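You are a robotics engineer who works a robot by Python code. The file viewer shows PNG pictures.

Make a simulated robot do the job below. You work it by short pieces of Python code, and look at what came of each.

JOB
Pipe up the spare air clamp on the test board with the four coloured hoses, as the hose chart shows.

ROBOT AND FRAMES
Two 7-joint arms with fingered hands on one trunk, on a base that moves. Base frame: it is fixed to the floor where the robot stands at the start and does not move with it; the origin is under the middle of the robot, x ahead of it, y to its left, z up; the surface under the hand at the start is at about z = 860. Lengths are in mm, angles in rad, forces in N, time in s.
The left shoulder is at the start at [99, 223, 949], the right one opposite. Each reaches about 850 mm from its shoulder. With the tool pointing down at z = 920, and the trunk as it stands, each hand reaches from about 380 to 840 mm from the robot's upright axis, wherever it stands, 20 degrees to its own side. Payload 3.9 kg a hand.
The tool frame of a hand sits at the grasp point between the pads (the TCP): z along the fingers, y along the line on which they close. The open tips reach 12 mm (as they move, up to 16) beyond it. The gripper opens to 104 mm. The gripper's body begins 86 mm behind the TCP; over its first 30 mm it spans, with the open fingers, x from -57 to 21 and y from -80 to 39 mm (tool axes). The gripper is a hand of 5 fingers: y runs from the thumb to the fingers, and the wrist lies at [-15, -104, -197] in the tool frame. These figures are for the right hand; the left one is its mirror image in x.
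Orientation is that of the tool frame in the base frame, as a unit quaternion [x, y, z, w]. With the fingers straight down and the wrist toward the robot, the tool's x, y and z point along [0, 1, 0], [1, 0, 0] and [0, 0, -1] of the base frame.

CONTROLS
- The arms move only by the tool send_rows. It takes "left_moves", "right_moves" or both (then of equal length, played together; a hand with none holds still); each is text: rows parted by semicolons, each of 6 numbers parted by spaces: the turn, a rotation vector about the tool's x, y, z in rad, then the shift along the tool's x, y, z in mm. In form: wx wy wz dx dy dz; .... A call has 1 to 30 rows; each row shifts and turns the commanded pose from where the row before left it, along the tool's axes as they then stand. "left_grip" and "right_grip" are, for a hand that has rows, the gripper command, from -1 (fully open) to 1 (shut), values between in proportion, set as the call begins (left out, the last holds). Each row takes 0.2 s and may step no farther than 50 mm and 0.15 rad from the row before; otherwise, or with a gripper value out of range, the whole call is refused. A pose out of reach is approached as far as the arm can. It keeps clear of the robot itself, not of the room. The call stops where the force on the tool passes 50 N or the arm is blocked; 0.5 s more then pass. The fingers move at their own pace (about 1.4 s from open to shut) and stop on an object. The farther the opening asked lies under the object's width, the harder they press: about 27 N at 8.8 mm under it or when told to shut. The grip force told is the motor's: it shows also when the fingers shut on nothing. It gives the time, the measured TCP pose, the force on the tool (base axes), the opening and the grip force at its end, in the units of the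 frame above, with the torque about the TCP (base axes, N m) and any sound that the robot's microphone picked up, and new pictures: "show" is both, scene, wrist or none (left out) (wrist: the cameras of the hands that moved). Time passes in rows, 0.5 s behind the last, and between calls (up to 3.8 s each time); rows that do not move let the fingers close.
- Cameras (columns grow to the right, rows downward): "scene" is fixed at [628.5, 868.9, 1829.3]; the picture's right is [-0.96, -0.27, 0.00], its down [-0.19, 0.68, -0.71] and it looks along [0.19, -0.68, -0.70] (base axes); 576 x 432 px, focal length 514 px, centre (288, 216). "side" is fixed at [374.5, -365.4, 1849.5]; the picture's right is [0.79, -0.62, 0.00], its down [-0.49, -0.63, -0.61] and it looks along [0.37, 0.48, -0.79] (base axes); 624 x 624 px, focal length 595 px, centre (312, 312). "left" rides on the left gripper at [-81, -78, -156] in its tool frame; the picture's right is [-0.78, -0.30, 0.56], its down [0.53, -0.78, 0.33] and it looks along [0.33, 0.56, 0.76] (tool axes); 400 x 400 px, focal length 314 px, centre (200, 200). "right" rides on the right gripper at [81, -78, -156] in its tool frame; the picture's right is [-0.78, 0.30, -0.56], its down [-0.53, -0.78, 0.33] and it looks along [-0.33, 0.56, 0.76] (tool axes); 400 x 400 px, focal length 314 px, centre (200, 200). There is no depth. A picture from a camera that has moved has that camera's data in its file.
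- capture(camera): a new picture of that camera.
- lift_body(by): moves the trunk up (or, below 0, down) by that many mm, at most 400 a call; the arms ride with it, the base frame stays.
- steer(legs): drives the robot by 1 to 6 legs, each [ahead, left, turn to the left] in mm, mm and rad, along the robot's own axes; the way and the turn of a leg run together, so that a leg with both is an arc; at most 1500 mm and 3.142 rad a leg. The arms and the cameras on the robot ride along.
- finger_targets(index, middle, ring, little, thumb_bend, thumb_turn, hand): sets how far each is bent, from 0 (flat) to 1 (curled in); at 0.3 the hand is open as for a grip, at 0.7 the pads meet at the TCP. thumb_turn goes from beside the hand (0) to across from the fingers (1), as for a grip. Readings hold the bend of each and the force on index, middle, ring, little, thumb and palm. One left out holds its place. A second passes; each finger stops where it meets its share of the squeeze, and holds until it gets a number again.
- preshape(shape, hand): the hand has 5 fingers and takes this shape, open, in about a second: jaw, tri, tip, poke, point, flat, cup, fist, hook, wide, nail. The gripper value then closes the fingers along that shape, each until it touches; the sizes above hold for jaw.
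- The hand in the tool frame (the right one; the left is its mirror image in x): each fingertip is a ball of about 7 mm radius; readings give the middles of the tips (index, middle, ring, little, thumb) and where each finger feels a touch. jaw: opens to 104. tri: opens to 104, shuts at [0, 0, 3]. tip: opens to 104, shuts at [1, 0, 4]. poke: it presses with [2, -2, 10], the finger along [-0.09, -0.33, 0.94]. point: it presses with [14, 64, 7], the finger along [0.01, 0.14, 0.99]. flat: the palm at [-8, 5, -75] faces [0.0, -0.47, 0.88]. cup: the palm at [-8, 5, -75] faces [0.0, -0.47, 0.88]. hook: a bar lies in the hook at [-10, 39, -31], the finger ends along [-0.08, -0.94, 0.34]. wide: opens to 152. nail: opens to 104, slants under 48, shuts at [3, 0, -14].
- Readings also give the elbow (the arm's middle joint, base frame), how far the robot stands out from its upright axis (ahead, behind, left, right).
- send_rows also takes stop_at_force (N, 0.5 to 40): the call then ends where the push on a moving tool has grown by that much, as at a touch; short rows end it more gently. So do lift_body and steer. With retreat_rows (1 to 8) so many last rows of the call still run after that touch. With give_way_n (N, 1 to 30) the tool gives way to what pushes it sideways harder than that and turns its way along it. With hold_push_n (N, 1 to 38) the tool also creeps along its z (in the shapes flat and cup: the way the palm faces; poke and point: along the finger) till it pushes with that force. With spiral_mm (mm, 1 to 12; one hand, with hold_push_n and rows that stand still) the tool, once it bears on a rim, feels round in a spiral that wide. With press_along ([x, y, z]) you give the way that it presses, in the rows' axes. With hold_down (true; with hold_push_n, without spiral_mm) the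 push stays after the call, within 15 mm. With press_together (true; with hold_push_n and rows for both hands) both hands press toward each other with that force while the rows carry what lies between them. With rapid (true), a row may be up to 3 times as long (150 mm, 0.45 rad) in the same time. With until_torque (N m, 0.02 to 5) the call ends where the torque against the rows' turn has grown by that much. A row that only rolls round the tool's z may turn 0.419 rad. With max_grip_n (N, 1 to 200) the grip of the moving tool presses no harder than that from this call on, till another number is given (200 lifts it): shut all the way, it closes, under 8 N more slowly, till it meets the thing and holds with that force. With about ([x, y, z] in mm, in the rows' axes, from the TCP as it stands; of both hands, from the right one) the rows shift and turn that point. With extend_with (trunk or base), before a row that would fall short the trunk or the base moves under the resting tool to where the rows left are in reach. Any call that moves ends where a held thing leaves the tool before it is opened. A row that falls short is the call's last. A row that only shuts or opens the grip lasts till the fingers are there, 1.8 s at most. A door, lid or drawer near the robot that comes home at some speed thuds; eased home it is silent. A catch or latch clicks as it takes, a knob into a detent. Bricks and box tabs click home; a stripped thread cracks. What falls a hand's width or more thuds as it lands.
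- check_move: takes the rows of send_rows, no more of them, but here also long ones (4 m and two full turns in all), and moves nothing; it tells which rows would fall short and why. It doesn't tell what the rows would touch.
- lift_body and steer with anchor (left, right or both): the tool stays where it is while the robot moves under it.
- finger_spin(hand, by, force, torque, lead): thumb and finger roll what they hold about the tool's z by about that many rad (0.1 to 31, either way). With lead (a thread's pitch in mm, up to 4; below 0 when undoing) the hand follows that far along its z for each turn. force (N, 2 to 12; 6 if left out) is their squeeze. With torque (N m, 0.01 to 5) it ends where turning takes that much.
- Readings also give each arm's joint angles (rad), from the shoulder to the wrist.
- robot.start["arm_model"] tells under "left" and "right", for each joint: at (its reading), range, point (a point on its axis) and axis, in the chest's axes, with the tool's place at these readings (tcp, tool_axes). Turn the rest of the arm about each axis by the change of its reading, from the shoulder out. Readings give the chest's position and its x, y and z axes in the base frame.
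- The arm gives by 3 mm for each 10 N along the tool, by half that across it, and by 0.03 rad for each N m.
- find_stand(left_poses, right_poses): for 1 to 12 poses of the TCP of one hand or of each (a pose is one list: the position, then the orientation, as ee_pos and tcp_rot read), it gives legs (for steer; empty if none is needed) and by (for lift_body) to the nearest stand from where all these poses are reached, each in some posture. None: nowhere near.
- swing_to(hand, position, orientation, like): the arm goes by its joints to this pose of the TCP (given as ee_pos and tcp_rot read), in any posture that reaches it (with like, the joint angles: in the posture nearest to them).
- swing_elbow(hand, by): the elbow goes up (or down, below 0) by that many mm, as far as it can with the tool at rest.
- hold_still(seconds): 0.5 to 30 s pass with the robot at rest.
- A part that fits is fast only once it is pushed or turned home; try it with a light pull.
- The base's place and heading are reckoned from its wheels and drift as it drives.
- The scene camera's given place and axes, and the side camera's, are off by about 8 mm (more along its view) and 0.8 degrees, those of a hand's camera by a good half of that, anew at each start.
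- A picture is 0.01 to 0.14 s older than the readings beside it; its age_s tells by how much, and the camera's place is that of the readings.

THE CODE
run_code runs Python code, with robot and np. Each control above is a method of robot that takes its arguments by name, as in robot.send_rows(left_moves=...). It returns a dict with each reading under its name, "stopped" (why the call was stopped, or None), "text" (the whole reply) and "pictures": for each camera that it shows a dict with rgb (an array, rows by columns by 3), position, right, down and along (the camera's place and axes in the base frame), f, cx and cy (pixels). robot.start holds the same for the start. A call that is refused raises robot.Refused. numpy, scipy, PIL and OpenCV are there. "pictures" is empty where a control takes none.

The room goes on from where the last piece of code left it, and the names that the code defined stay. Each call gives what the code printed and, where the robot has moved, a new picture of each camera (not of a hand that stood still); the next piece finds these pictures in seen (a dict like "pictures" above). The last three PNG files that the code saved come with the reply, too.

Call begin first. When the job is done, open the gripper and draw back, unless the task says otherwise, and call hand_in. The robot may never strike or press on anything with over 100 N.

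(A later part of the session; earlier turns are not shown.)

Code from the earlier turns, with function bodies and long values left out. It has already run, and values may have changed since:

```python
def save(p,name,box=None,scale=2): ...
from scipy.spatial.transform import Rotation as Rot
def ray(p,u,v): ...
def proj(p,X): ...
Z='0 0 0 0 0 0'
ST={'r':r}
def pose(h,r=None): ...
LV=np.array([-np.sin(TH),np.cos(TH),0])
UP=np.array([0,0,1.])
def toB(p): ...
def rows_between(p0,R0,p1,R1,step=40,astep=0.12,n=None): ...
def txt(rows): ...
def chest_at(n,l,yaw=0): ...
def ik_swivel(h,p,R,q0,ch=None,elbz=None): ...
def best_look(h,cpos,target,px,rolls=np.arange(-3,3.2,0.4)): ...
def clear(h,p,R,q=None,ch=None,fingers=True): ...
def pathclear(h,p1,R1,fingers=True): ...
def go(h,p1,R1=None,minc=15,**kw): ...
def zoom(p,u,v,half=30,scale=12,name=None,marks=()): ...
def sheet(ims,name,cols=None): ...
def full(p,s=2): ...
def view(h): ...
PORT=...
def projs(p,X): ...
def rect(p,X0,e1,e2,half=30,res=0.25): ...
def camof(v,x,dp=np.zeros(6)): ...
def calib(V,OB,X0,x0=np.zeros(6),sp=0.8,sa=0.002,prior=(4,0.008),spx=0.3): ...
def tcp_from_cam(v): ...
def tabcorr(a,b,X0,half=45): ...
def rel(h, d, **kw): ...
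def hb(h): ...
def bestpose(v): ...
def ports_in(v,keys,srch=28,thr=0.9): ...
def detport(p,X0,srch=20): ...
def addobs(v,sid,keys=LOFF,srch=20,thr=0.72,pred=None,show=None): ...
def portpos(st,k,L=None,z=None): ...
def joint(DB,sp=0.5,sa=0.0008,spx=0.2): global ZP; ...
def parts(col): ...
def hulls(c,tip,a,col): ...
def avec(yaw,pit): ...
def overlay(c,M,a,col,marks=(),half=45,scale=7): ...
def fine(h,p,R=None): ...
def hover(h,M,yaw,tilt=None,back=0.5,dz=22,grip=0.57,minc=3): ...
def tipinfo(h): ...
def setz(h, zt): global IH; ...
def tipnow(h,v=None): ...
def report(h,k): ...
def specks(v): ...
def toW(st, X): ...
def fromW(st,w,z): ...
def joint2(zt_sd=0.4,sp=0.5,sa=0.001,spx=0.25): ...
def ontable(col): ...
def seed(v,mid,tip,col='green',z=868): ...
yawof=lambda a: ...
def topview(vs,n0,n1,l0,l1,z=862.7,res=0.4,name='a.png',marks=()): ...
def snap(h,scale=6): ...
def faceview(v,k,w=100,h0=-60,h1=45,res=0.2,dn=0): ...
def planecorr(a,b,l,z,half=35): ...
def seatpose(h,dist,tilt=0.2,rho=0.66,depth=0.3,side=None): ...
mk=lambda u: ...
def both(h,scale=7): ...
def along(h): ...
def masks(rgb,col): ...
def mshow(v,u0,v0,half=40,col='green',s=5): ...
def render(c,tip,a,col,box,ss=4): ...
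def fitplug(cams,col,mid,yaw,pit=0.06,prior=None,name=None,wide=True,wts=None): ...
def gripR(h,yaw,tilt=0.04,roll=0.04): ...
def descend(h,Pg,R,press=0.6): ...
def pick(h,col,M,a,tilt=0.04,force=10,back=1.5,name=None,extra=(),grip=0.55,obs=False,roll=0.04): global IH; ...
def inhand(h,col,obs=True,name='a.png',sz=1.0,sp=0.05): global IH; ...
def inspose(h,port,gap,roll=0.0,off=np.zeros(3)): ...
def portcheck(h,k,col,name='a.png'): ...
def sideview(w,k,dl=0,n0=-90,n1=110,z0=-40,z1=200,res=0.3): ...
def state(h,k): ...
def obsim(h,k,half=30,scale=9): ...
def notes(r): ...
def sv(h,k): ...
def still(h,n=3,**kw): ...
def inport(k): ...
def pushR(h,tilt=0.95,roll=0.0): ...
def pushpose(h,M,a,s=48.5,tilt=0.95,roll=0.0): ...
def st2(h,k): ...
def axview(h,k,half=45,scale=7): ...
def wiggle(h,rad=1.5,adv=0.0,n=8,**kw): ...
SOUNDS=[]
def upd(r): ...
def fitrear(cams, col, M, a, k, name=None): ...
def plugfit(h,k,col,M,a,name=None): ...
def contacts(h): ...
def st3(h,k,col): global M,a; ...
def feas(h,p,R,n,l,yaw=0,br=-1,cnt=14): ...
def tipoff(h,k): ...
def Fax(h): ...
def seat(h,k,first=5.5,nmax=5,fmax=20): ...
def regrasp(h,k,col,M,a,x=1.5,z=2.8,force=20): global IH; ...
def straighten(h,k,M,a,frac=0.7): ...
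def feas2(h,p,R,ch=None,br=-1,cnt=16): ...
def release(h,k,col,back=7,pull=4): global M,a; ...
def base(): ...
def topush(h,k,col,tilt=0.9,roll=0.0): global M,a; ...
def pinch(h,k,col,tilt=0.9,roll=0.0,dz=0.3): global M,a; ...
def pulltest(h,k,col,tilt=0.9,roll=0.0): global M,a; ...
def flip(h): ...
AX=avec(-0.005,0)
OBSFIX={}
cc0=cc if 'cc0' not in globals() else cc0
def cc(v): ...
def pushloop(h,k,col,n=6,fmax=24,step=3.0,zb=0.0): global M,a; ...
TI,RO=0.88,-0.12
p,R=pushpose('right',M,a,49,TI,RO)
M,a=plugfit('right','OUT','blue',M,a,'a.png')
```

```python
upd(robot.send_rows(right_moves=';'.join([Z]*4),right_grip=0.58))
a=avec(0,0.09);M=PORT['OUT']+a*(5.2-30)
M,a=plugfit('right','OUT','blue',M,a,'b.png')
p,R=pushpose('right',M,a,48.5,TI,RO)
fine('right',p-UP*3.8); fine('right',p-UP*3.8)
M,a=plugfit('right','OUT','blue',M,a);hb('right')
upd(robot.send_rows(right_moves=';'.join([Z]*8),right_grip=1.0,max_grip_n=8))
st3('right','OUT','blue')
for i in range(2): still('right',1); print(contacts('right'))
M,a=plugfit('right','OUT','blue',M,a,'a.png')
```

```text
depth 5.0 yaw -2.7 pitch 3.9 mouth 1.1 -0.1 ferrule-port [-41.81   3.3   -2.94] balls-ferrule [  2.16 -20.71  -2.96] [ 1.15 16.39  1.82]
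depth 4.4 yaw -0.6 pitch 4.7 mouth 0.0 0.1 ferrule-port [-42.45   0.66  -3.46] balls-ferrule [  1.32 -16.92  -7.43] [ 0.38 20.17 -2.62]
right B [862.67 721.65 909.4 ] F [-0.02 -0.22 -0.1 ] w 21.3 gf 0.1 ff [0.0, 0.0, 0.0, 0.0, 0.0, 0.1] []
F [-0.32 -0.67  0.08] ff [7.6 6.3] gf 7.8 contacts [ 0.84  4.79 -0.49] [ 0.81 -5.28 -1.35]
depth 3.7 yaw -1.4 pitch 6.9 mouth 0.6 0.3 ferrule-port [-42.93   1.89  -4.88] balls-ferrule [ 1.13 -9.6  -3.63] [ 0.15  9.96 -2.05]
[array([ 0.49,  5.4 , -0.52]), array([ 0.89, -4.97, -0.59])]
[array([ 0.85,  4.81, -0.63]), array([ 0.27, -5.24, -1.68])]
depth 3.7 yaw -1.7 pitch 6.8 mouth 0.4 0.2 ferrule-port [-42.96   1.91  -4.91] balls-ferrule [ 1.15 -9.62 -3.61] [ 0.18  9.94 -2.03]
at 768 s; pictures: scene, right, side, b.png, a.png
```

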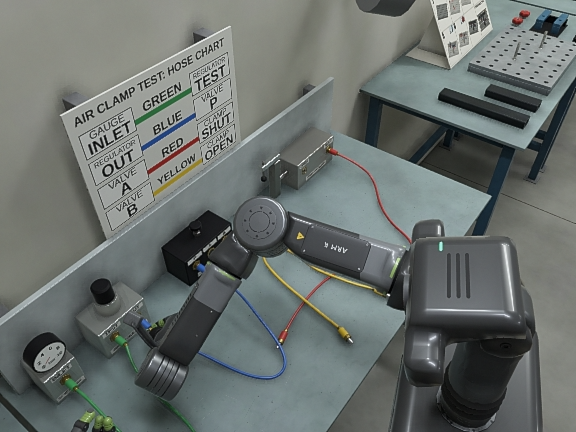

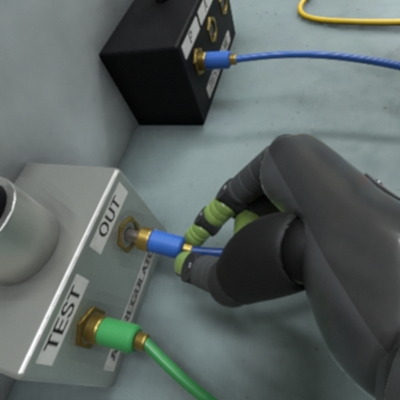

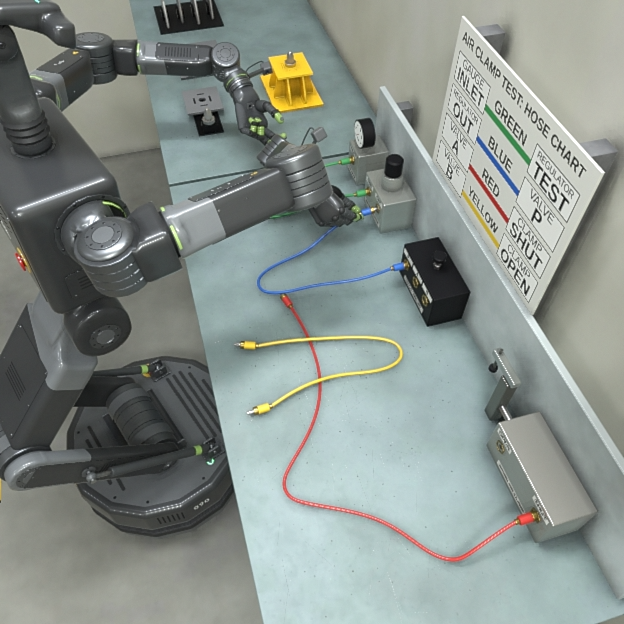

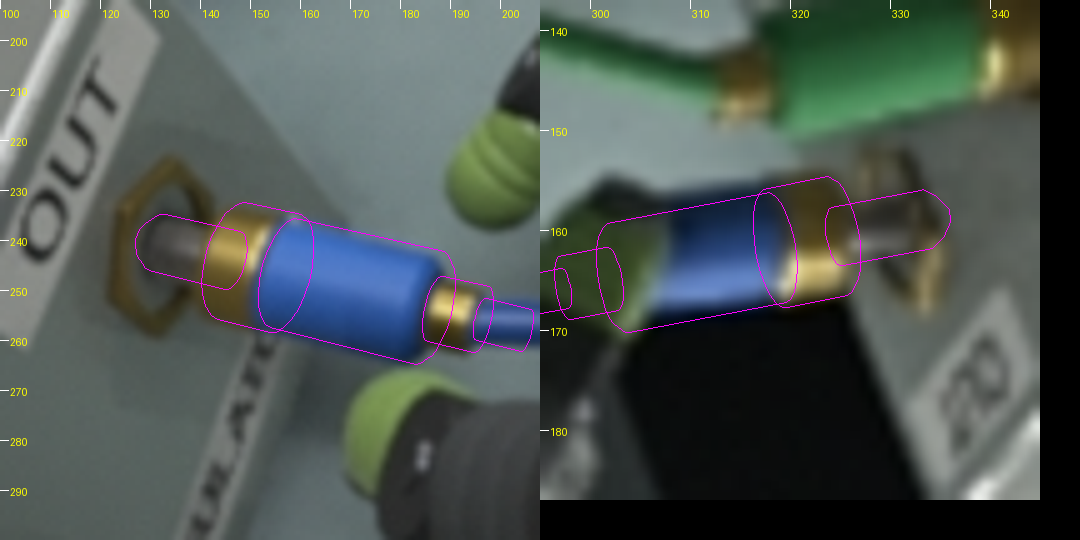

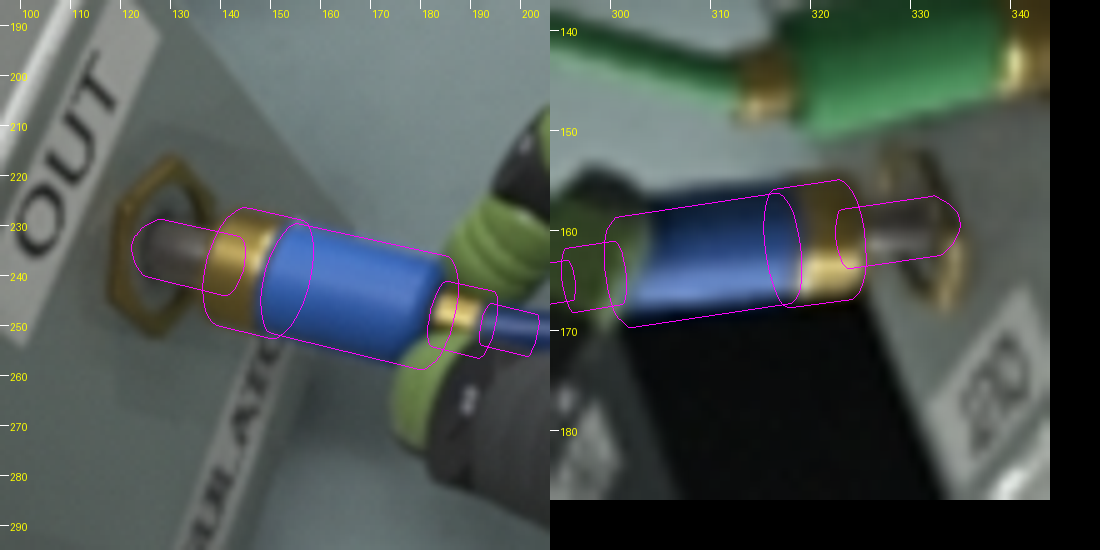

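```python
upd(robot.send_rows(right_moves=';'.join([Z]*3),right_grip=0.7))
M,a=plugfit('right','OUT','blue',M,a)
rel('right',-UP*3.2,step=1.6)
M,a=plugfit('right','OUT','blue',M,a,'b.png');hb('right')
upd(robot.send_rows(right_moves=';'.join([Z]*7),right_grip=1.0,max_grip_n=8))
st3('right','OUT','blue')
for i in range(1): still('right',1); print(contacts('right'))
M,a=plugfit('right','OUT','blue',M,a,'a.png')
save(view('left'),'c.png',box=(230,130,350,230),scale=8)
```

```text
depth 3.6 yaw -1.1 pitch 8.0 mouth 0.2 -0.0 ferrule-port [-43.     1.27  -6.03] balls-ferrule [  1.17 -13.77  -3.9 ] [ 0.59 17.41  0.64]
depth 2.9 yaw -0.4 pitch 8.2 mouth 0.5 0.1 ferrule-port [-43.67   0.99  -6.27] balls-ferrule [  1.83 -13.21  -5.97] [ 1.34 17.97 -1.43]
right B [862.97 722.52 906.8 ] F [-0.26  1.19  0.3 ] w 14.6 gf 0.1 ff [0.0, 0.1, 0.1, 0.0, 0.1, 0.0] []
F [-0.75 -0.74 -0.13] ff [5.1 2.7] gf 3.5 contacts [2.23 4.66 1.33] [ 1.06 -5.23 -1.82]
depth 3.9 yaw -2.9 pitch 11.9 mouth -0.3 -0.3 ferrule-port [-42.1    2.08  -9.16] balls-ferrule [ 1.51 -9.95 -2.72] [-1.22  9.25  0.19]
[array([1.03, 5.36, 0.59]), array([ 1.72, -4.62, -2.69])]
depth 4.0 yaw -2.5 pitch 12.7 mouth -0.1 -0.2 ferrule-port [-41.88   1.87  -9.64] balls-ferrule [ 1.3  -9.74 -2.24] [-1.43  9.46  0.67]
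at 774 s; pictures: scene, right, side, b.png, a.png, c.png
```

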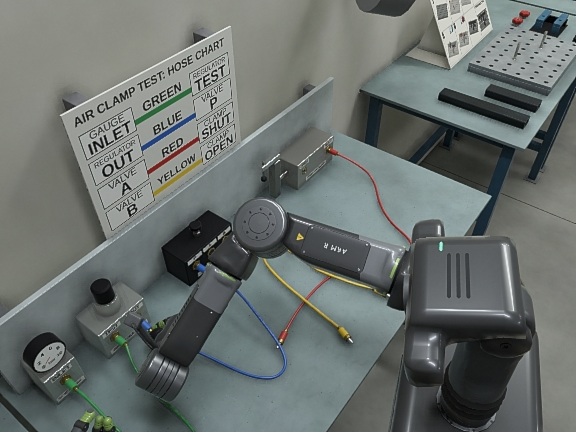

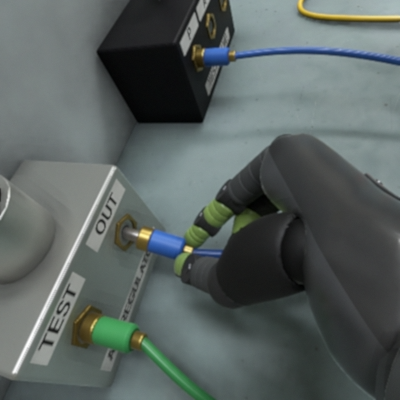

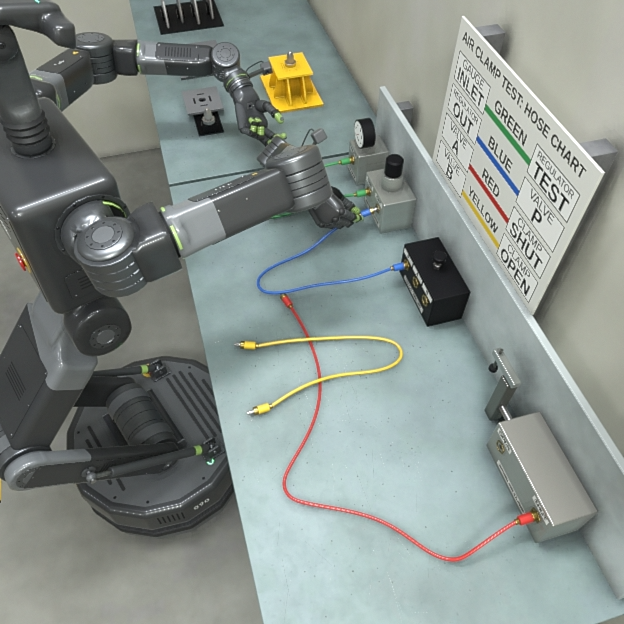

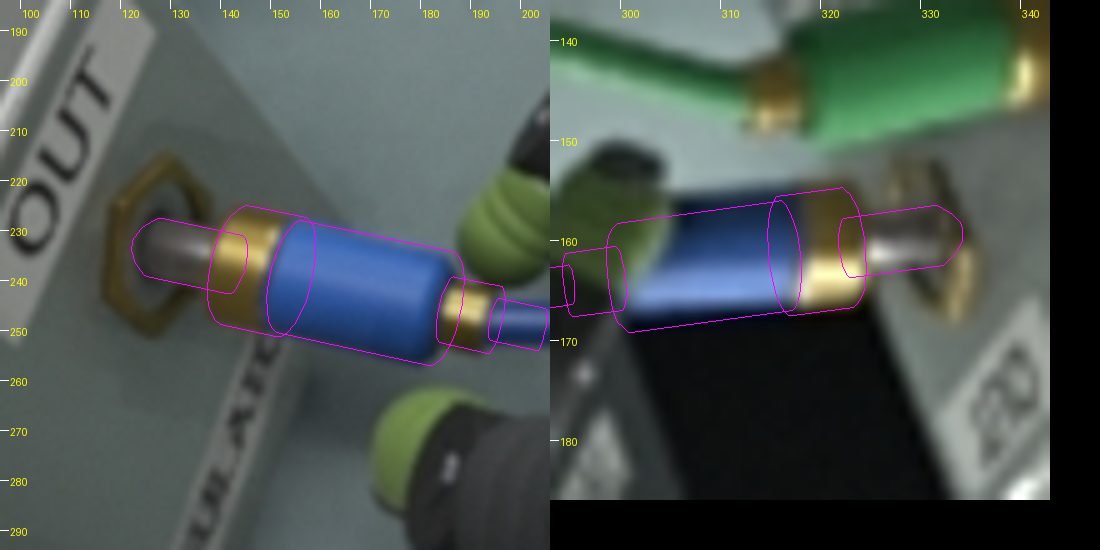

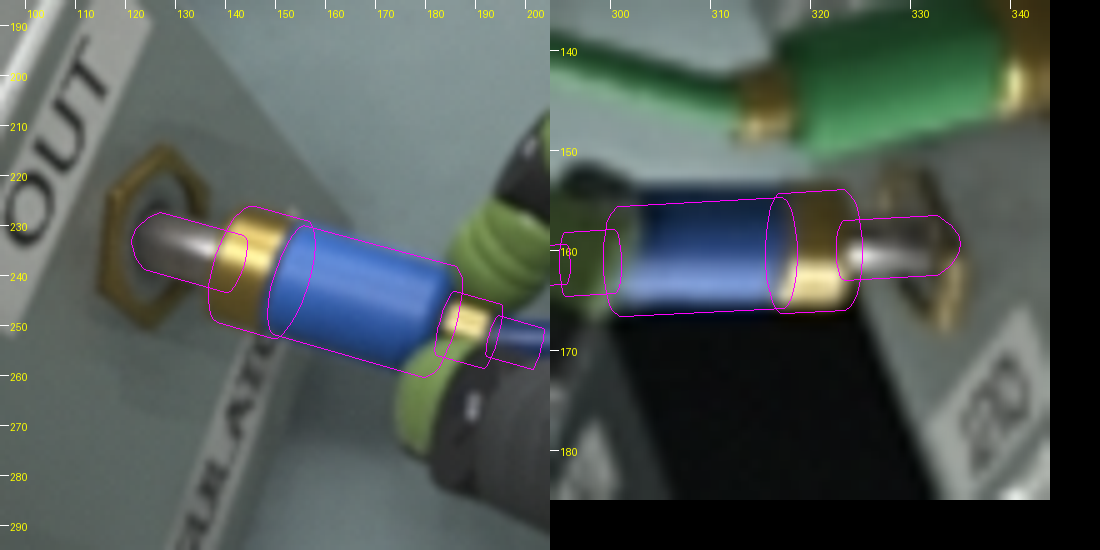

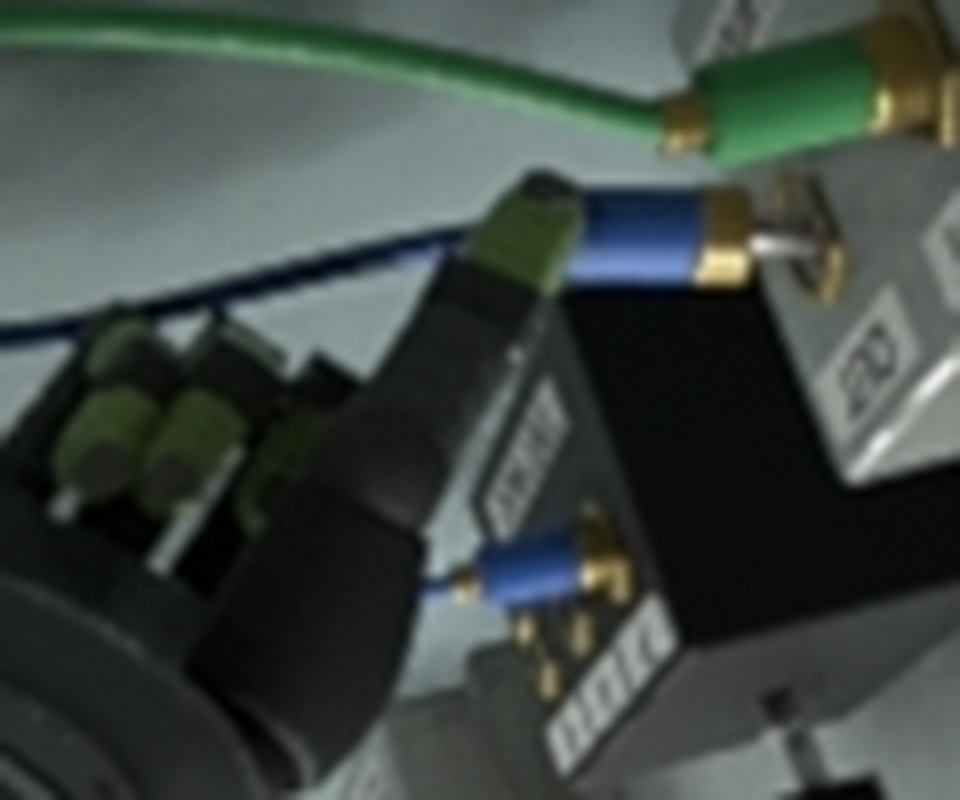

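```python
def rotabout(h,X,rv,d=np.zeros(3),n=1,**kw):
    p,R=pose(h);Q=Rot.from_rotvec(rv)
    p1=X+Q.apply(p-X)+d
    return upd(robot.send_rows(**{h+'_moves':txt(rows_between(p,R,p1,Q*R,40,max(np.linalg.norm(rv)/n,0.01)+1e-4))},**kw))
def pinchpt(h):
    p,R=pose(h);T=np.array(ST['r'][h+'_fingertips']);return p+R.apply((T[0]+T[4])/2)
e=np.cross(UP,AX)
for i in range(3):
    rotabout('right',pinchpt('right'),e*0.05,UP*2.5-AX*0.2,n=2); st3('right','OUT','blue')
    if min(np.array(ST['r']['right_finger forces'])[[0,4]])<1: print('lost');break
M,a=plugfit('right','OUT','blue',M,a,'a.png')
save(view('left'),'c.png',box=(230,130,350,230),scale=8)
```

```text
F [-3.01 -0.56 -0.8 ] ff [6.3 3.4] gf 5.2 contacts [ 1.87  4.96 -0.41] [ 2.09 -5.35 -2.72]
depth 4.0 yaw -2.6 pitch 9.4 mouth 0.5 0.1 ferrule-port [-42.36   2.68  -6.89] balls-ferrule [  1.58 -10.14  -2.92] [-0.97  9.07  0.03]
F [-2.82 -0.48 -0.4 ] ff [8.5 5.9] gf 7.9 contacts [ 1.97  2.96 -0.73] [ 0.85 -5.71 -3.07]
depth 3.7 yaw -2.9 pitch 7.1 mouth 0.7 0.6 ferrule-port [-42.85   3.08  -4.79] balls-ferrule [ 0.94 -9.54 -1.58] [-1.04  8.48  0.45]
F [-3.6  -0.69 -1.6 ] ff [8.6 5.8] gf 8.0 contacts [ 1.26  2.91 -1.02] [ 0.5  -5.81 -3.05]
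depth 3.5 yaw -1.7 pitch 3.4 mouth 0.3 0.2 ferrule-port [-43.39   1.86  -2.4 ] balls-ferrule [ 1.53 -9.12 -1.66] [-0.37  8.89  0.52]
depth 3.5 yaw -1.7 pitch 3.5 mouth 0.2 0.2 ferrule-port [-43.37   1.73  -2.44] balls-ferrule [ 1.52 -9.04 -1.56] [-0.38  8.98  0.63]
at 778 s; pictures: scene, right, side, a.png, c.png
```

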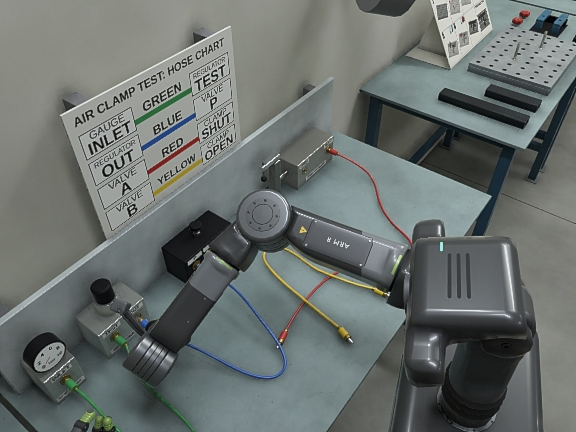

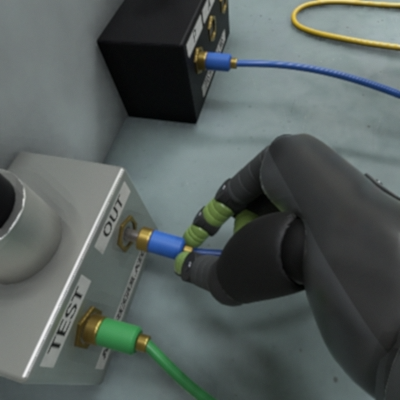

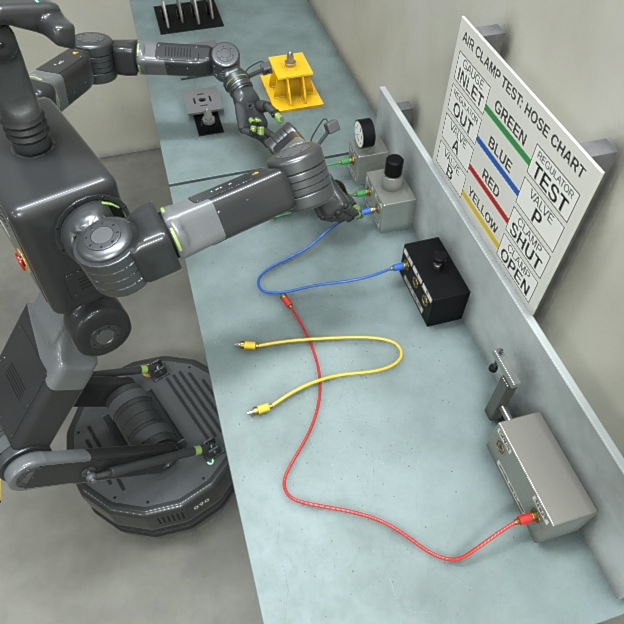

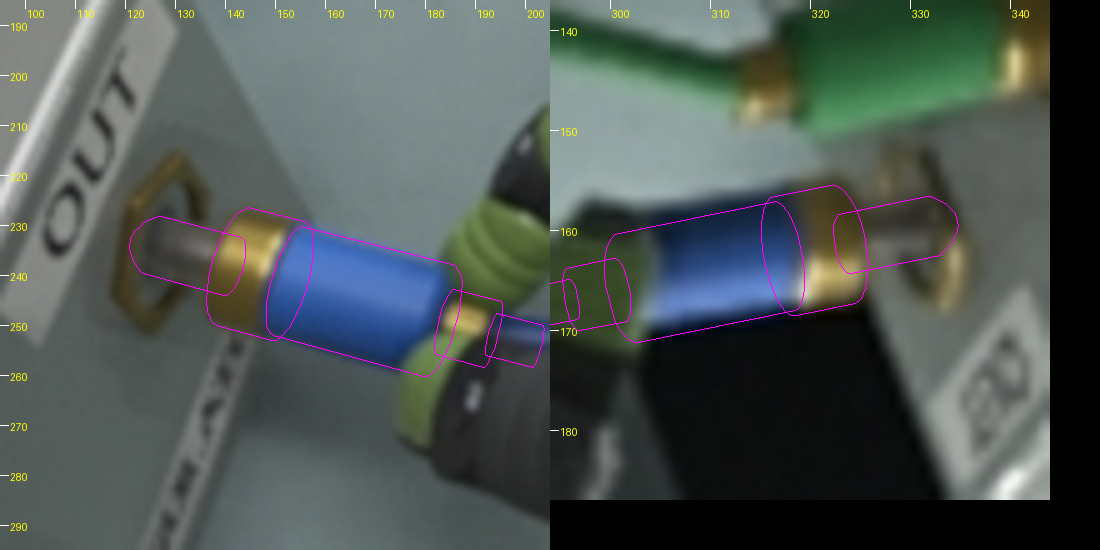

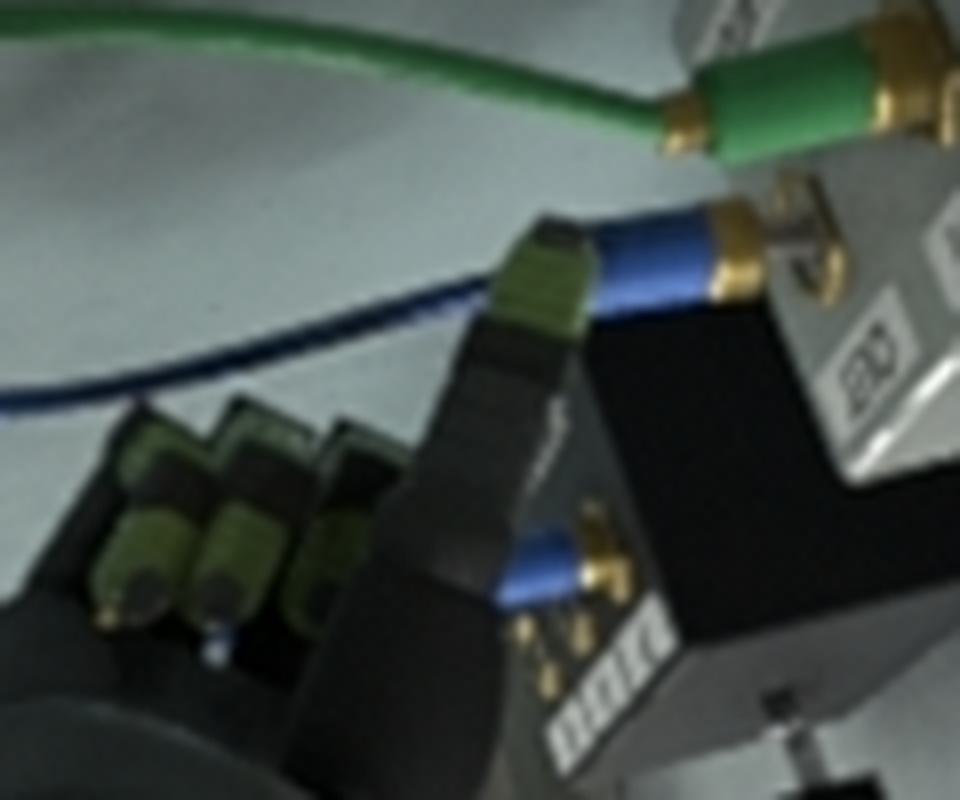

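```python
for d in (UP*2.3-LV*1.0, AX*2+UP*0.8, AX*2, AX*2):
    rel('right',d,step=1.2); st3('right','OUT','blue')
    if min(np.array(ST['r']['right_finger forces'])[[0,4]])<1.5 or Fax('right')>6: print('stop');break
M,a=plugfit('right','OUT','blue',M,a,'a.png')
```

```text
F [-2.53 -0.69 -0.9 ] ff [6.7 5. ] gf 6.9 contacts [ 1.26  4.06 -1.45] [ 1.86 -5.24 -2.99]
depth 3.7 yaw -0.7 pitch 2.7 mouth 0.3 0.5 ferrule-port [-43.24   1.03  -1.49] balls-ferrule [ 0.84 -8.62 -1.52] [-0.87  8.73  2.01]
F [-2.97 -1.73 -0.7 ] ff [6.5 3.7] gf 4.9 contacts [ 1.73  1.81 -1.25] [ 1.05 -5.82 -3.08]
depth 3.1 yaw -2.5 pitch -1.1 mouth 1.1 -0.3 ferrule-port [-43.79   3.27   0.6 ] balls-ferrule [ 1.73 -9.41 -2.45] [-0.01  7.94  1.09]
F [-4.64 -1.86 -1.  ] ff [7.4 4. ] gf 4.9 contacts [ 1.6   3.03 -1.39] [ 1.33 -5.71 -3.23]
depth 4.9 yaw -4.0 pitch -1.6 mouth 0.3 -0.3 ferrule-port [-41.92   3.48   0.8 ] balls-ferrule [ 2.08 -9.94 -2.47] [-0.28  7.57  0.64]
F [-5.89 -1.71  0.  ] ff [8.2 4. ] gf 4.8 contacts [ 3.01  1.76 -1.05] [ 1.05 -5.83 -2.95]
depth 6.4 yaw -2.0 pitch 1.4 mouth 0.0 0.2 ferrule-port [-40.58   1.63  -0.83] balls-ferrule [ 1.86 -8.7  -1.47] [-0.5   8.81  1.62]
depth 6.4 yaw -1.9 pitch 1.5 mouth -0.1 0.1 ferrule-port [-40.53   1.51  -0.91] balls-ferrule [ 1.84 -8.65 -1.4 ] [-0.53  8.87  1.7 ]
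at 782 s; pictures: scene, right, side, a.png
```

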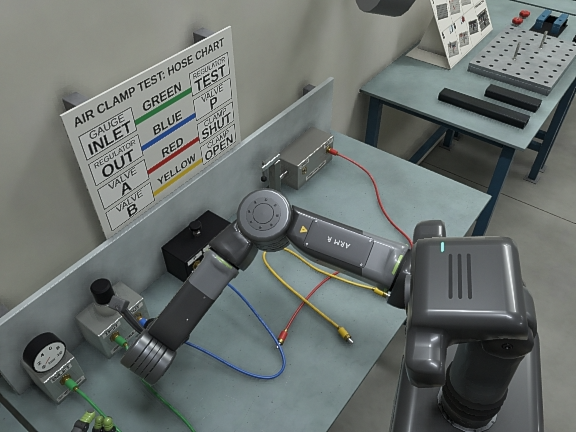

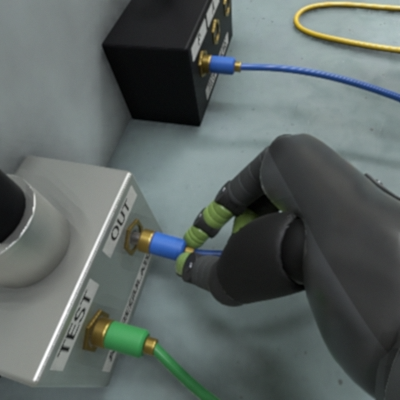

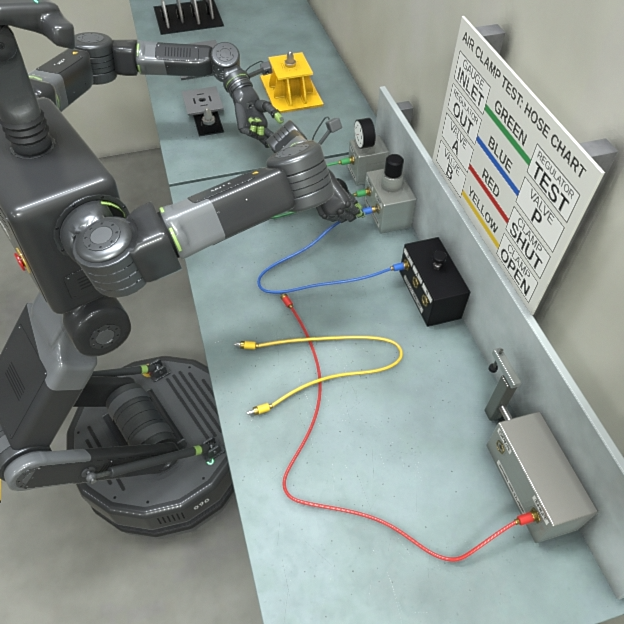

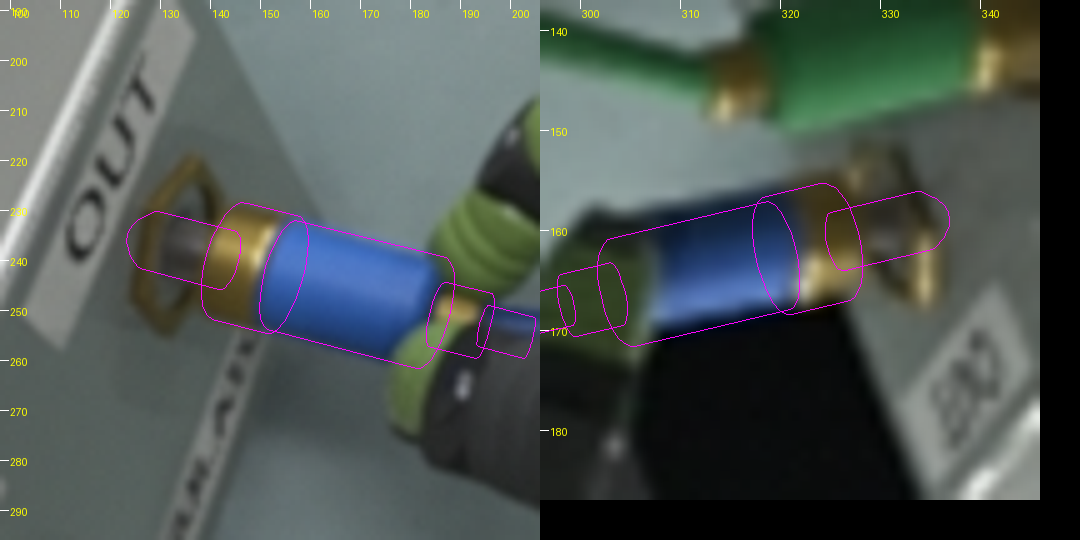

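```python
rel('right',-AX*2.5,step=1.5)
upd(robot.send_rows(right_moves=';'.join([Z]*3),right_grip=0.66))
rotabout('right',pinchpt('right'),e*0.08,-UP*5.0-LV*0.5,n=2)
M,a=plugfit('right','OUT','blue',M,a,'b.png');hb('right')
upd(robot.send_rows(right_moves=';'.join([Z]*8),right_grip=1.0,max_grip_n=8))
st3('right','OUT','blue')
for i in range(1): still('right',1); print(contacts('right'))
M,a=plugfit('right','OUT','blue',M,a,'a.png')
save(view('left'),'c.png',box=(230,130,350,230),scale=8)
```

```text
depth 7.0 yaw -0.5 pitch -0.5 mouth 0.0 0.3 ferrule-port [-40.02   0.56   0.61] balls-ferrule [ -0.19 -16.09  -6.94] [ 0.98 17.   -2.59]
right B [866.24 720.82 913.3 ] F [ 0.02  0.22 -0.6 ] w 18.8 gf 0.0 ff [0.0, 0.1, 0.0, 0.0, 0.0, 0.1] []
F [-0.49 -0.4  -0.08] ff [5.3 3.5] gf 4.7 contacts [0.45 4.15 2.37] [ 1.81 -4.85 -0.31]
depth 7.2 yaw 0.1 pitch 0.1 mouth -0.1 0.1 ferrule-port [-39.79   0.06   0.08] balls-ferrule [ 1.93 -8.87 -6.42] [-0.1   9.77 -3.31]
[array([1.96, 3.6 , 1.46]), array([ 1.58, -5.49,  0.09])]
depth 7.3 yaw 0.2 pitch 0.1 mouth -0.1 -0.1 ferrule-port [-39.75   0.02  -0.16] balls-ferrule [ 0.65 -8.22 -5.39] [-0.02  9.87 -3.17]
at 788 s; pictures: scene, right, side, b.png, a.png, c.png
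```

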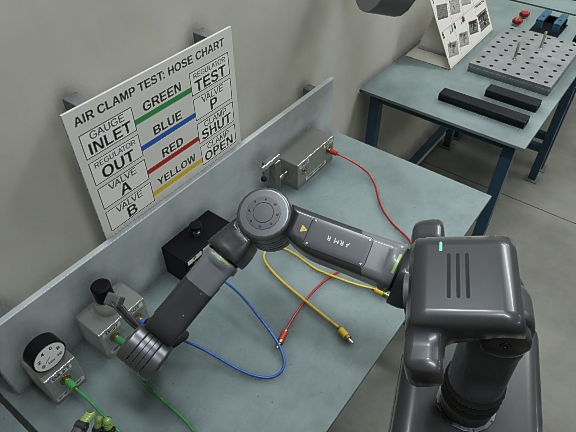

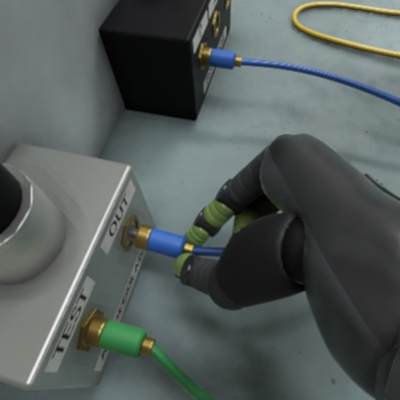

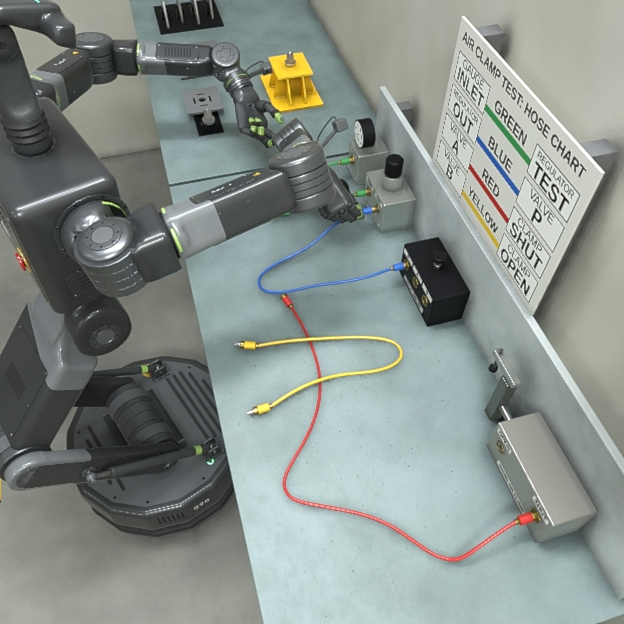

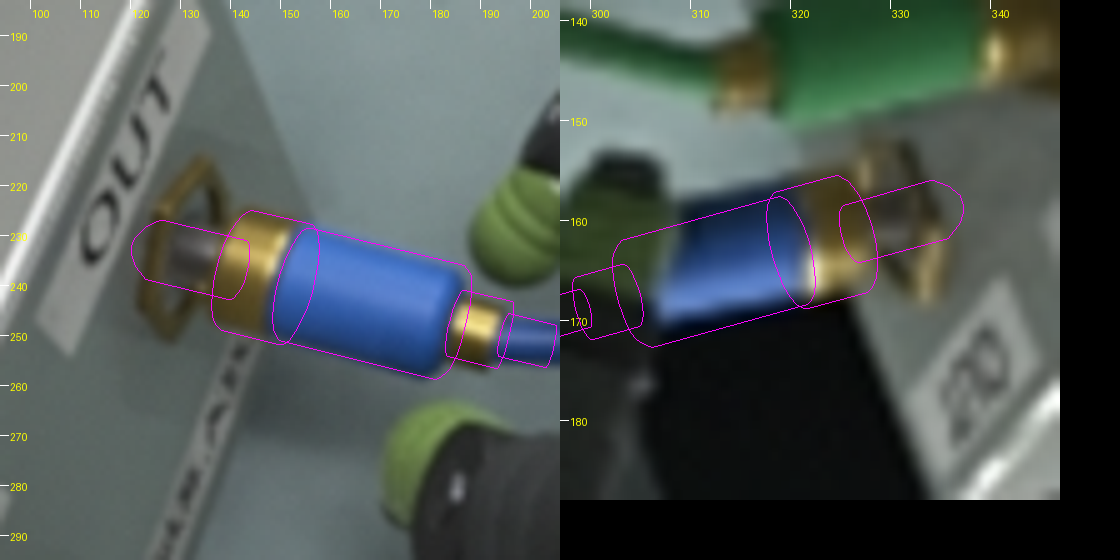

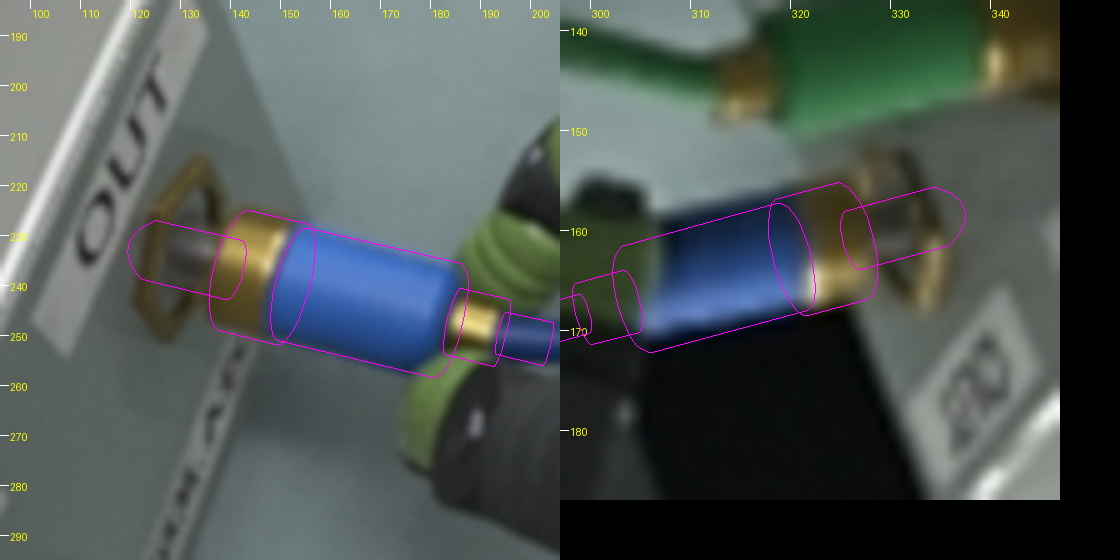

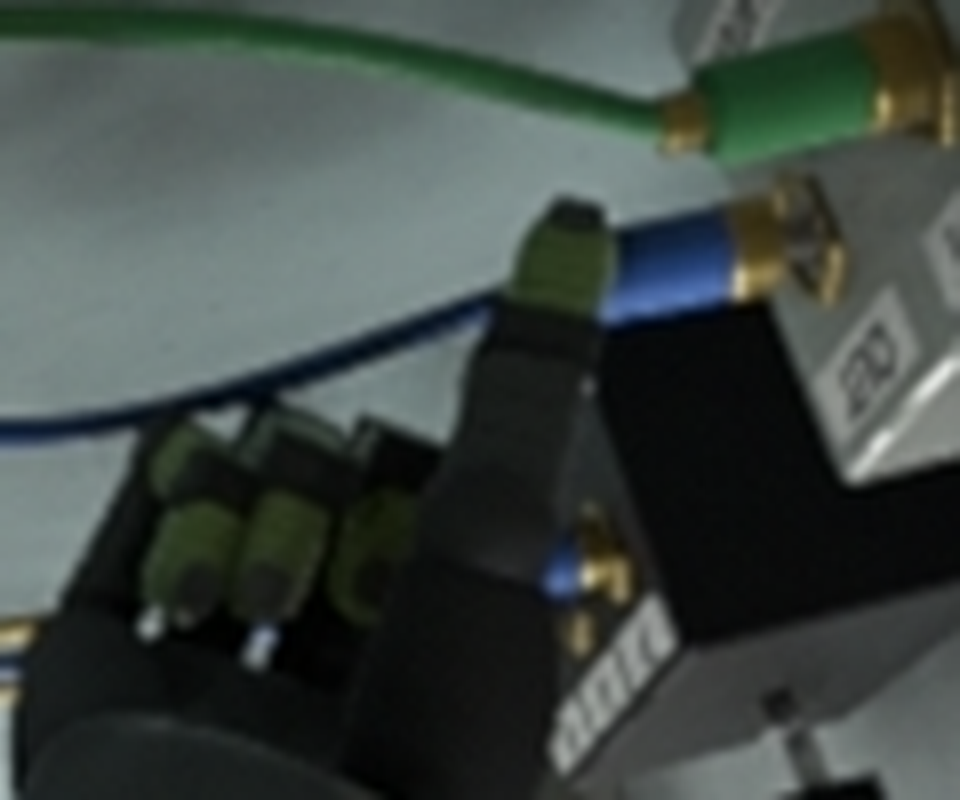

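```python
rel('right',UP*1.2+AX*1.5,step=1.0,max_grip_n=27); st3('right','OUT','blue')
ok=pushloop('right','OUT','blue',n=8,fmax=24,zb=1.6);print(ok)
M,a=plugfit('right','OUT','blue',M,a,'a.png')
```

```text
F [-5.22 -0.69 -0.2 ] ff [22.4 19.5] gf 27.2 contacts [0.88 2.49 0.89] [-0.61 -5.15  0.35]
depth 7.3 yaw -0.5 pitch -1.9 mouth 0.1 0.0 ferrule-port [-39.68   0.66   1.35] balls-ferrule [ 1.1  -7.19 -6.48] [ 1.    9.61 -4.54]
F [-6.42 -0.63 -1.  ] ff [24.4 21.4] gf 26.6 contacts [1.48 4.28 1.86] [ 0.61 -5.86  0.98]
depth 6.9 yaw -0.0 pitch -0.9 mouth 0.1 0.1 ferrule-port [-40.13   0.37   0.71] balls-ferrule [ 1.22 -8.54 -6.42] [ 0.96  8.54 -4.22]
F [-9.36 -0.84 -0.4 ] ff [26.5 21.7] gf 27.0 contacts [1.4  3.43 1.35] [-1.53 -4.35 -1.15]
depth 8.1 yaw 0.2 pitch -1.4 mouth -0.2 0.1 ferrule-port [-38.92  -0.14   1.06] balls-ferrule [ 1.04 -8.14 -6.56] [ 1.    8.71 -3.32]
F [-14.87  -2.4   -1.5 ] ff [28.2 21.9] gf 26.5 contacts [2.25 3.46 0.73] [ 0.86 -4.03  1.57]
depth 8.6 yaw 0.4 pitch -1.9 mouth 0.2 -0.0 ferrule-port [-38.38   0.12   1.26] balls-ferrule [ 1.32 -7.48 -5.67] [-0.6   8.49 -3.83]
F [-16.15  -3.24  -2.  ] ff [29.7 22.1] gf 26.7 contacts [-0.56  2.81  2.07] [ 0.91 -4.11  0.46]
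depth 10.6 yaw 0.3 pitch -3.3 mouth -0.1 -0.5 ferrule-port [-36.34  -0.1    1.6 ] balls-ferrule [ 3.07 -7.67 -8.51] [-0.02  7.92 -5.68]
   >> ['heard: snap']
F [-14.32  -1.64  -0.6 ] ff [29.3 22.2] gf 27.1 contacts [0.88 2.69 1.77] [ 1.28 -4.28  0.96]
depth 14.1 yaw 1.5 pitch -0.3 mouth -0.3 0.1 ferrule-port [-32.92  -1.03   0.33] balls-ferrule [ 2.43 -6.62 -6.35] [-0.64  8.98 -3.54]
True
depth 14.1 yaw 2.4 pitch 0.2 mouth -0.2 0.2 ferrule-port [-32.83  -1.4    0.1 ] balls-ferrule [ 2.34 -6.25 -6.11] [-0.73  9.35 -3.3 ]
at 792 s; pictures: scene, right, side, a.png
```

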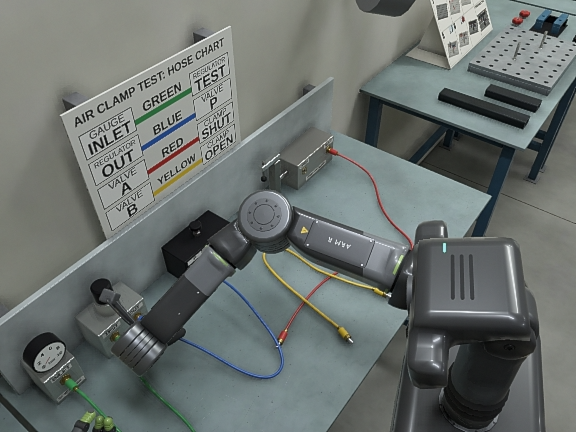

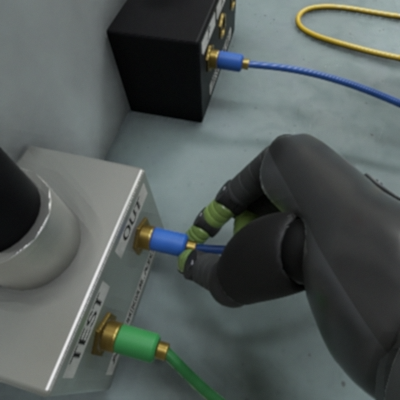

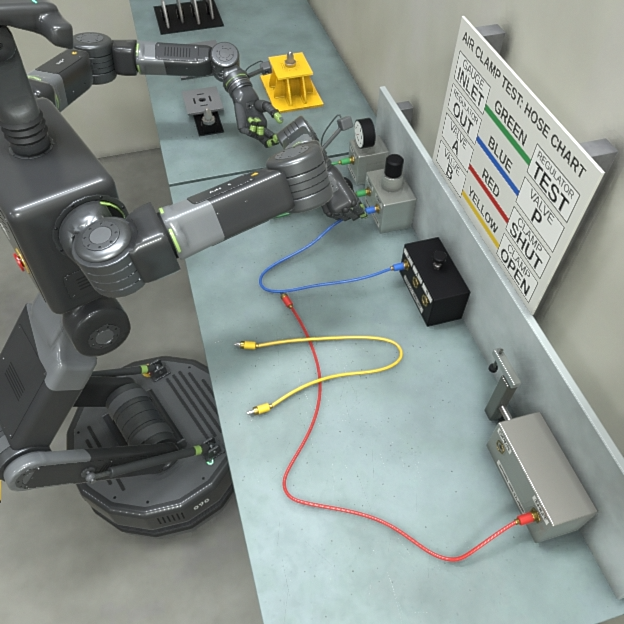

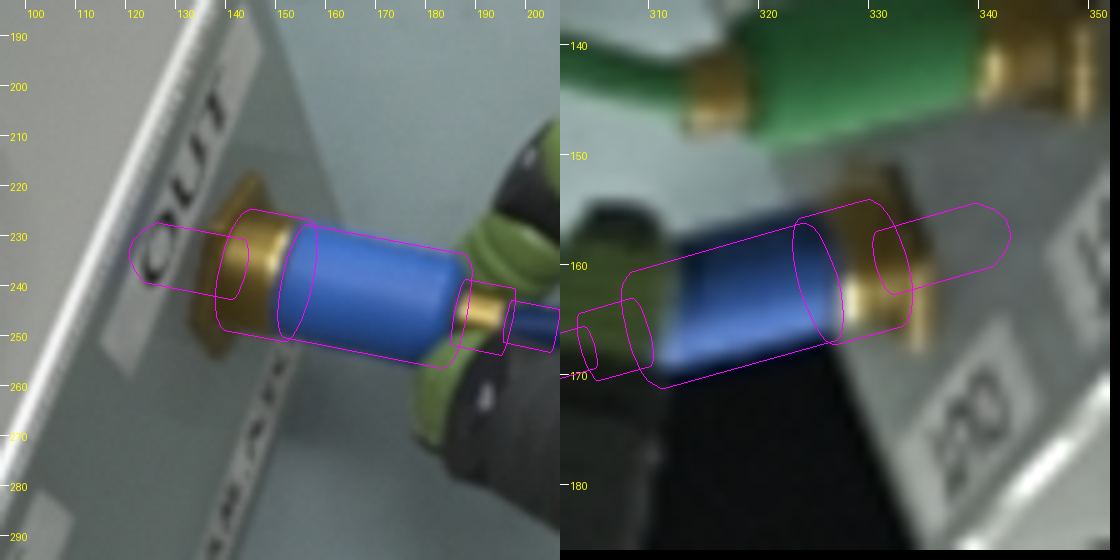

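```python
release('right','OUT','blue',back=7,pull=4.5)
OBSFIX.clear()
```

```text
right B [872.29 719.69 913.9 ] F [-3.51  0.43  0.7 ] w 1.1 gf 26.7 ff [26.0, 0.0, 0.1, 0.0, 22.0, 0.0] []
pull 5.1
depth 14.3 yaw 0.8 pitch -1.3 mouth 0.0 0.4 ferrule-port [-32.7   -0.28   1.11] balls-ferrule [ -7.93 -17.79  14.55] [-7.15 21.71 20.24]
at 797 s; pictures: scene, right, side, a.png
```

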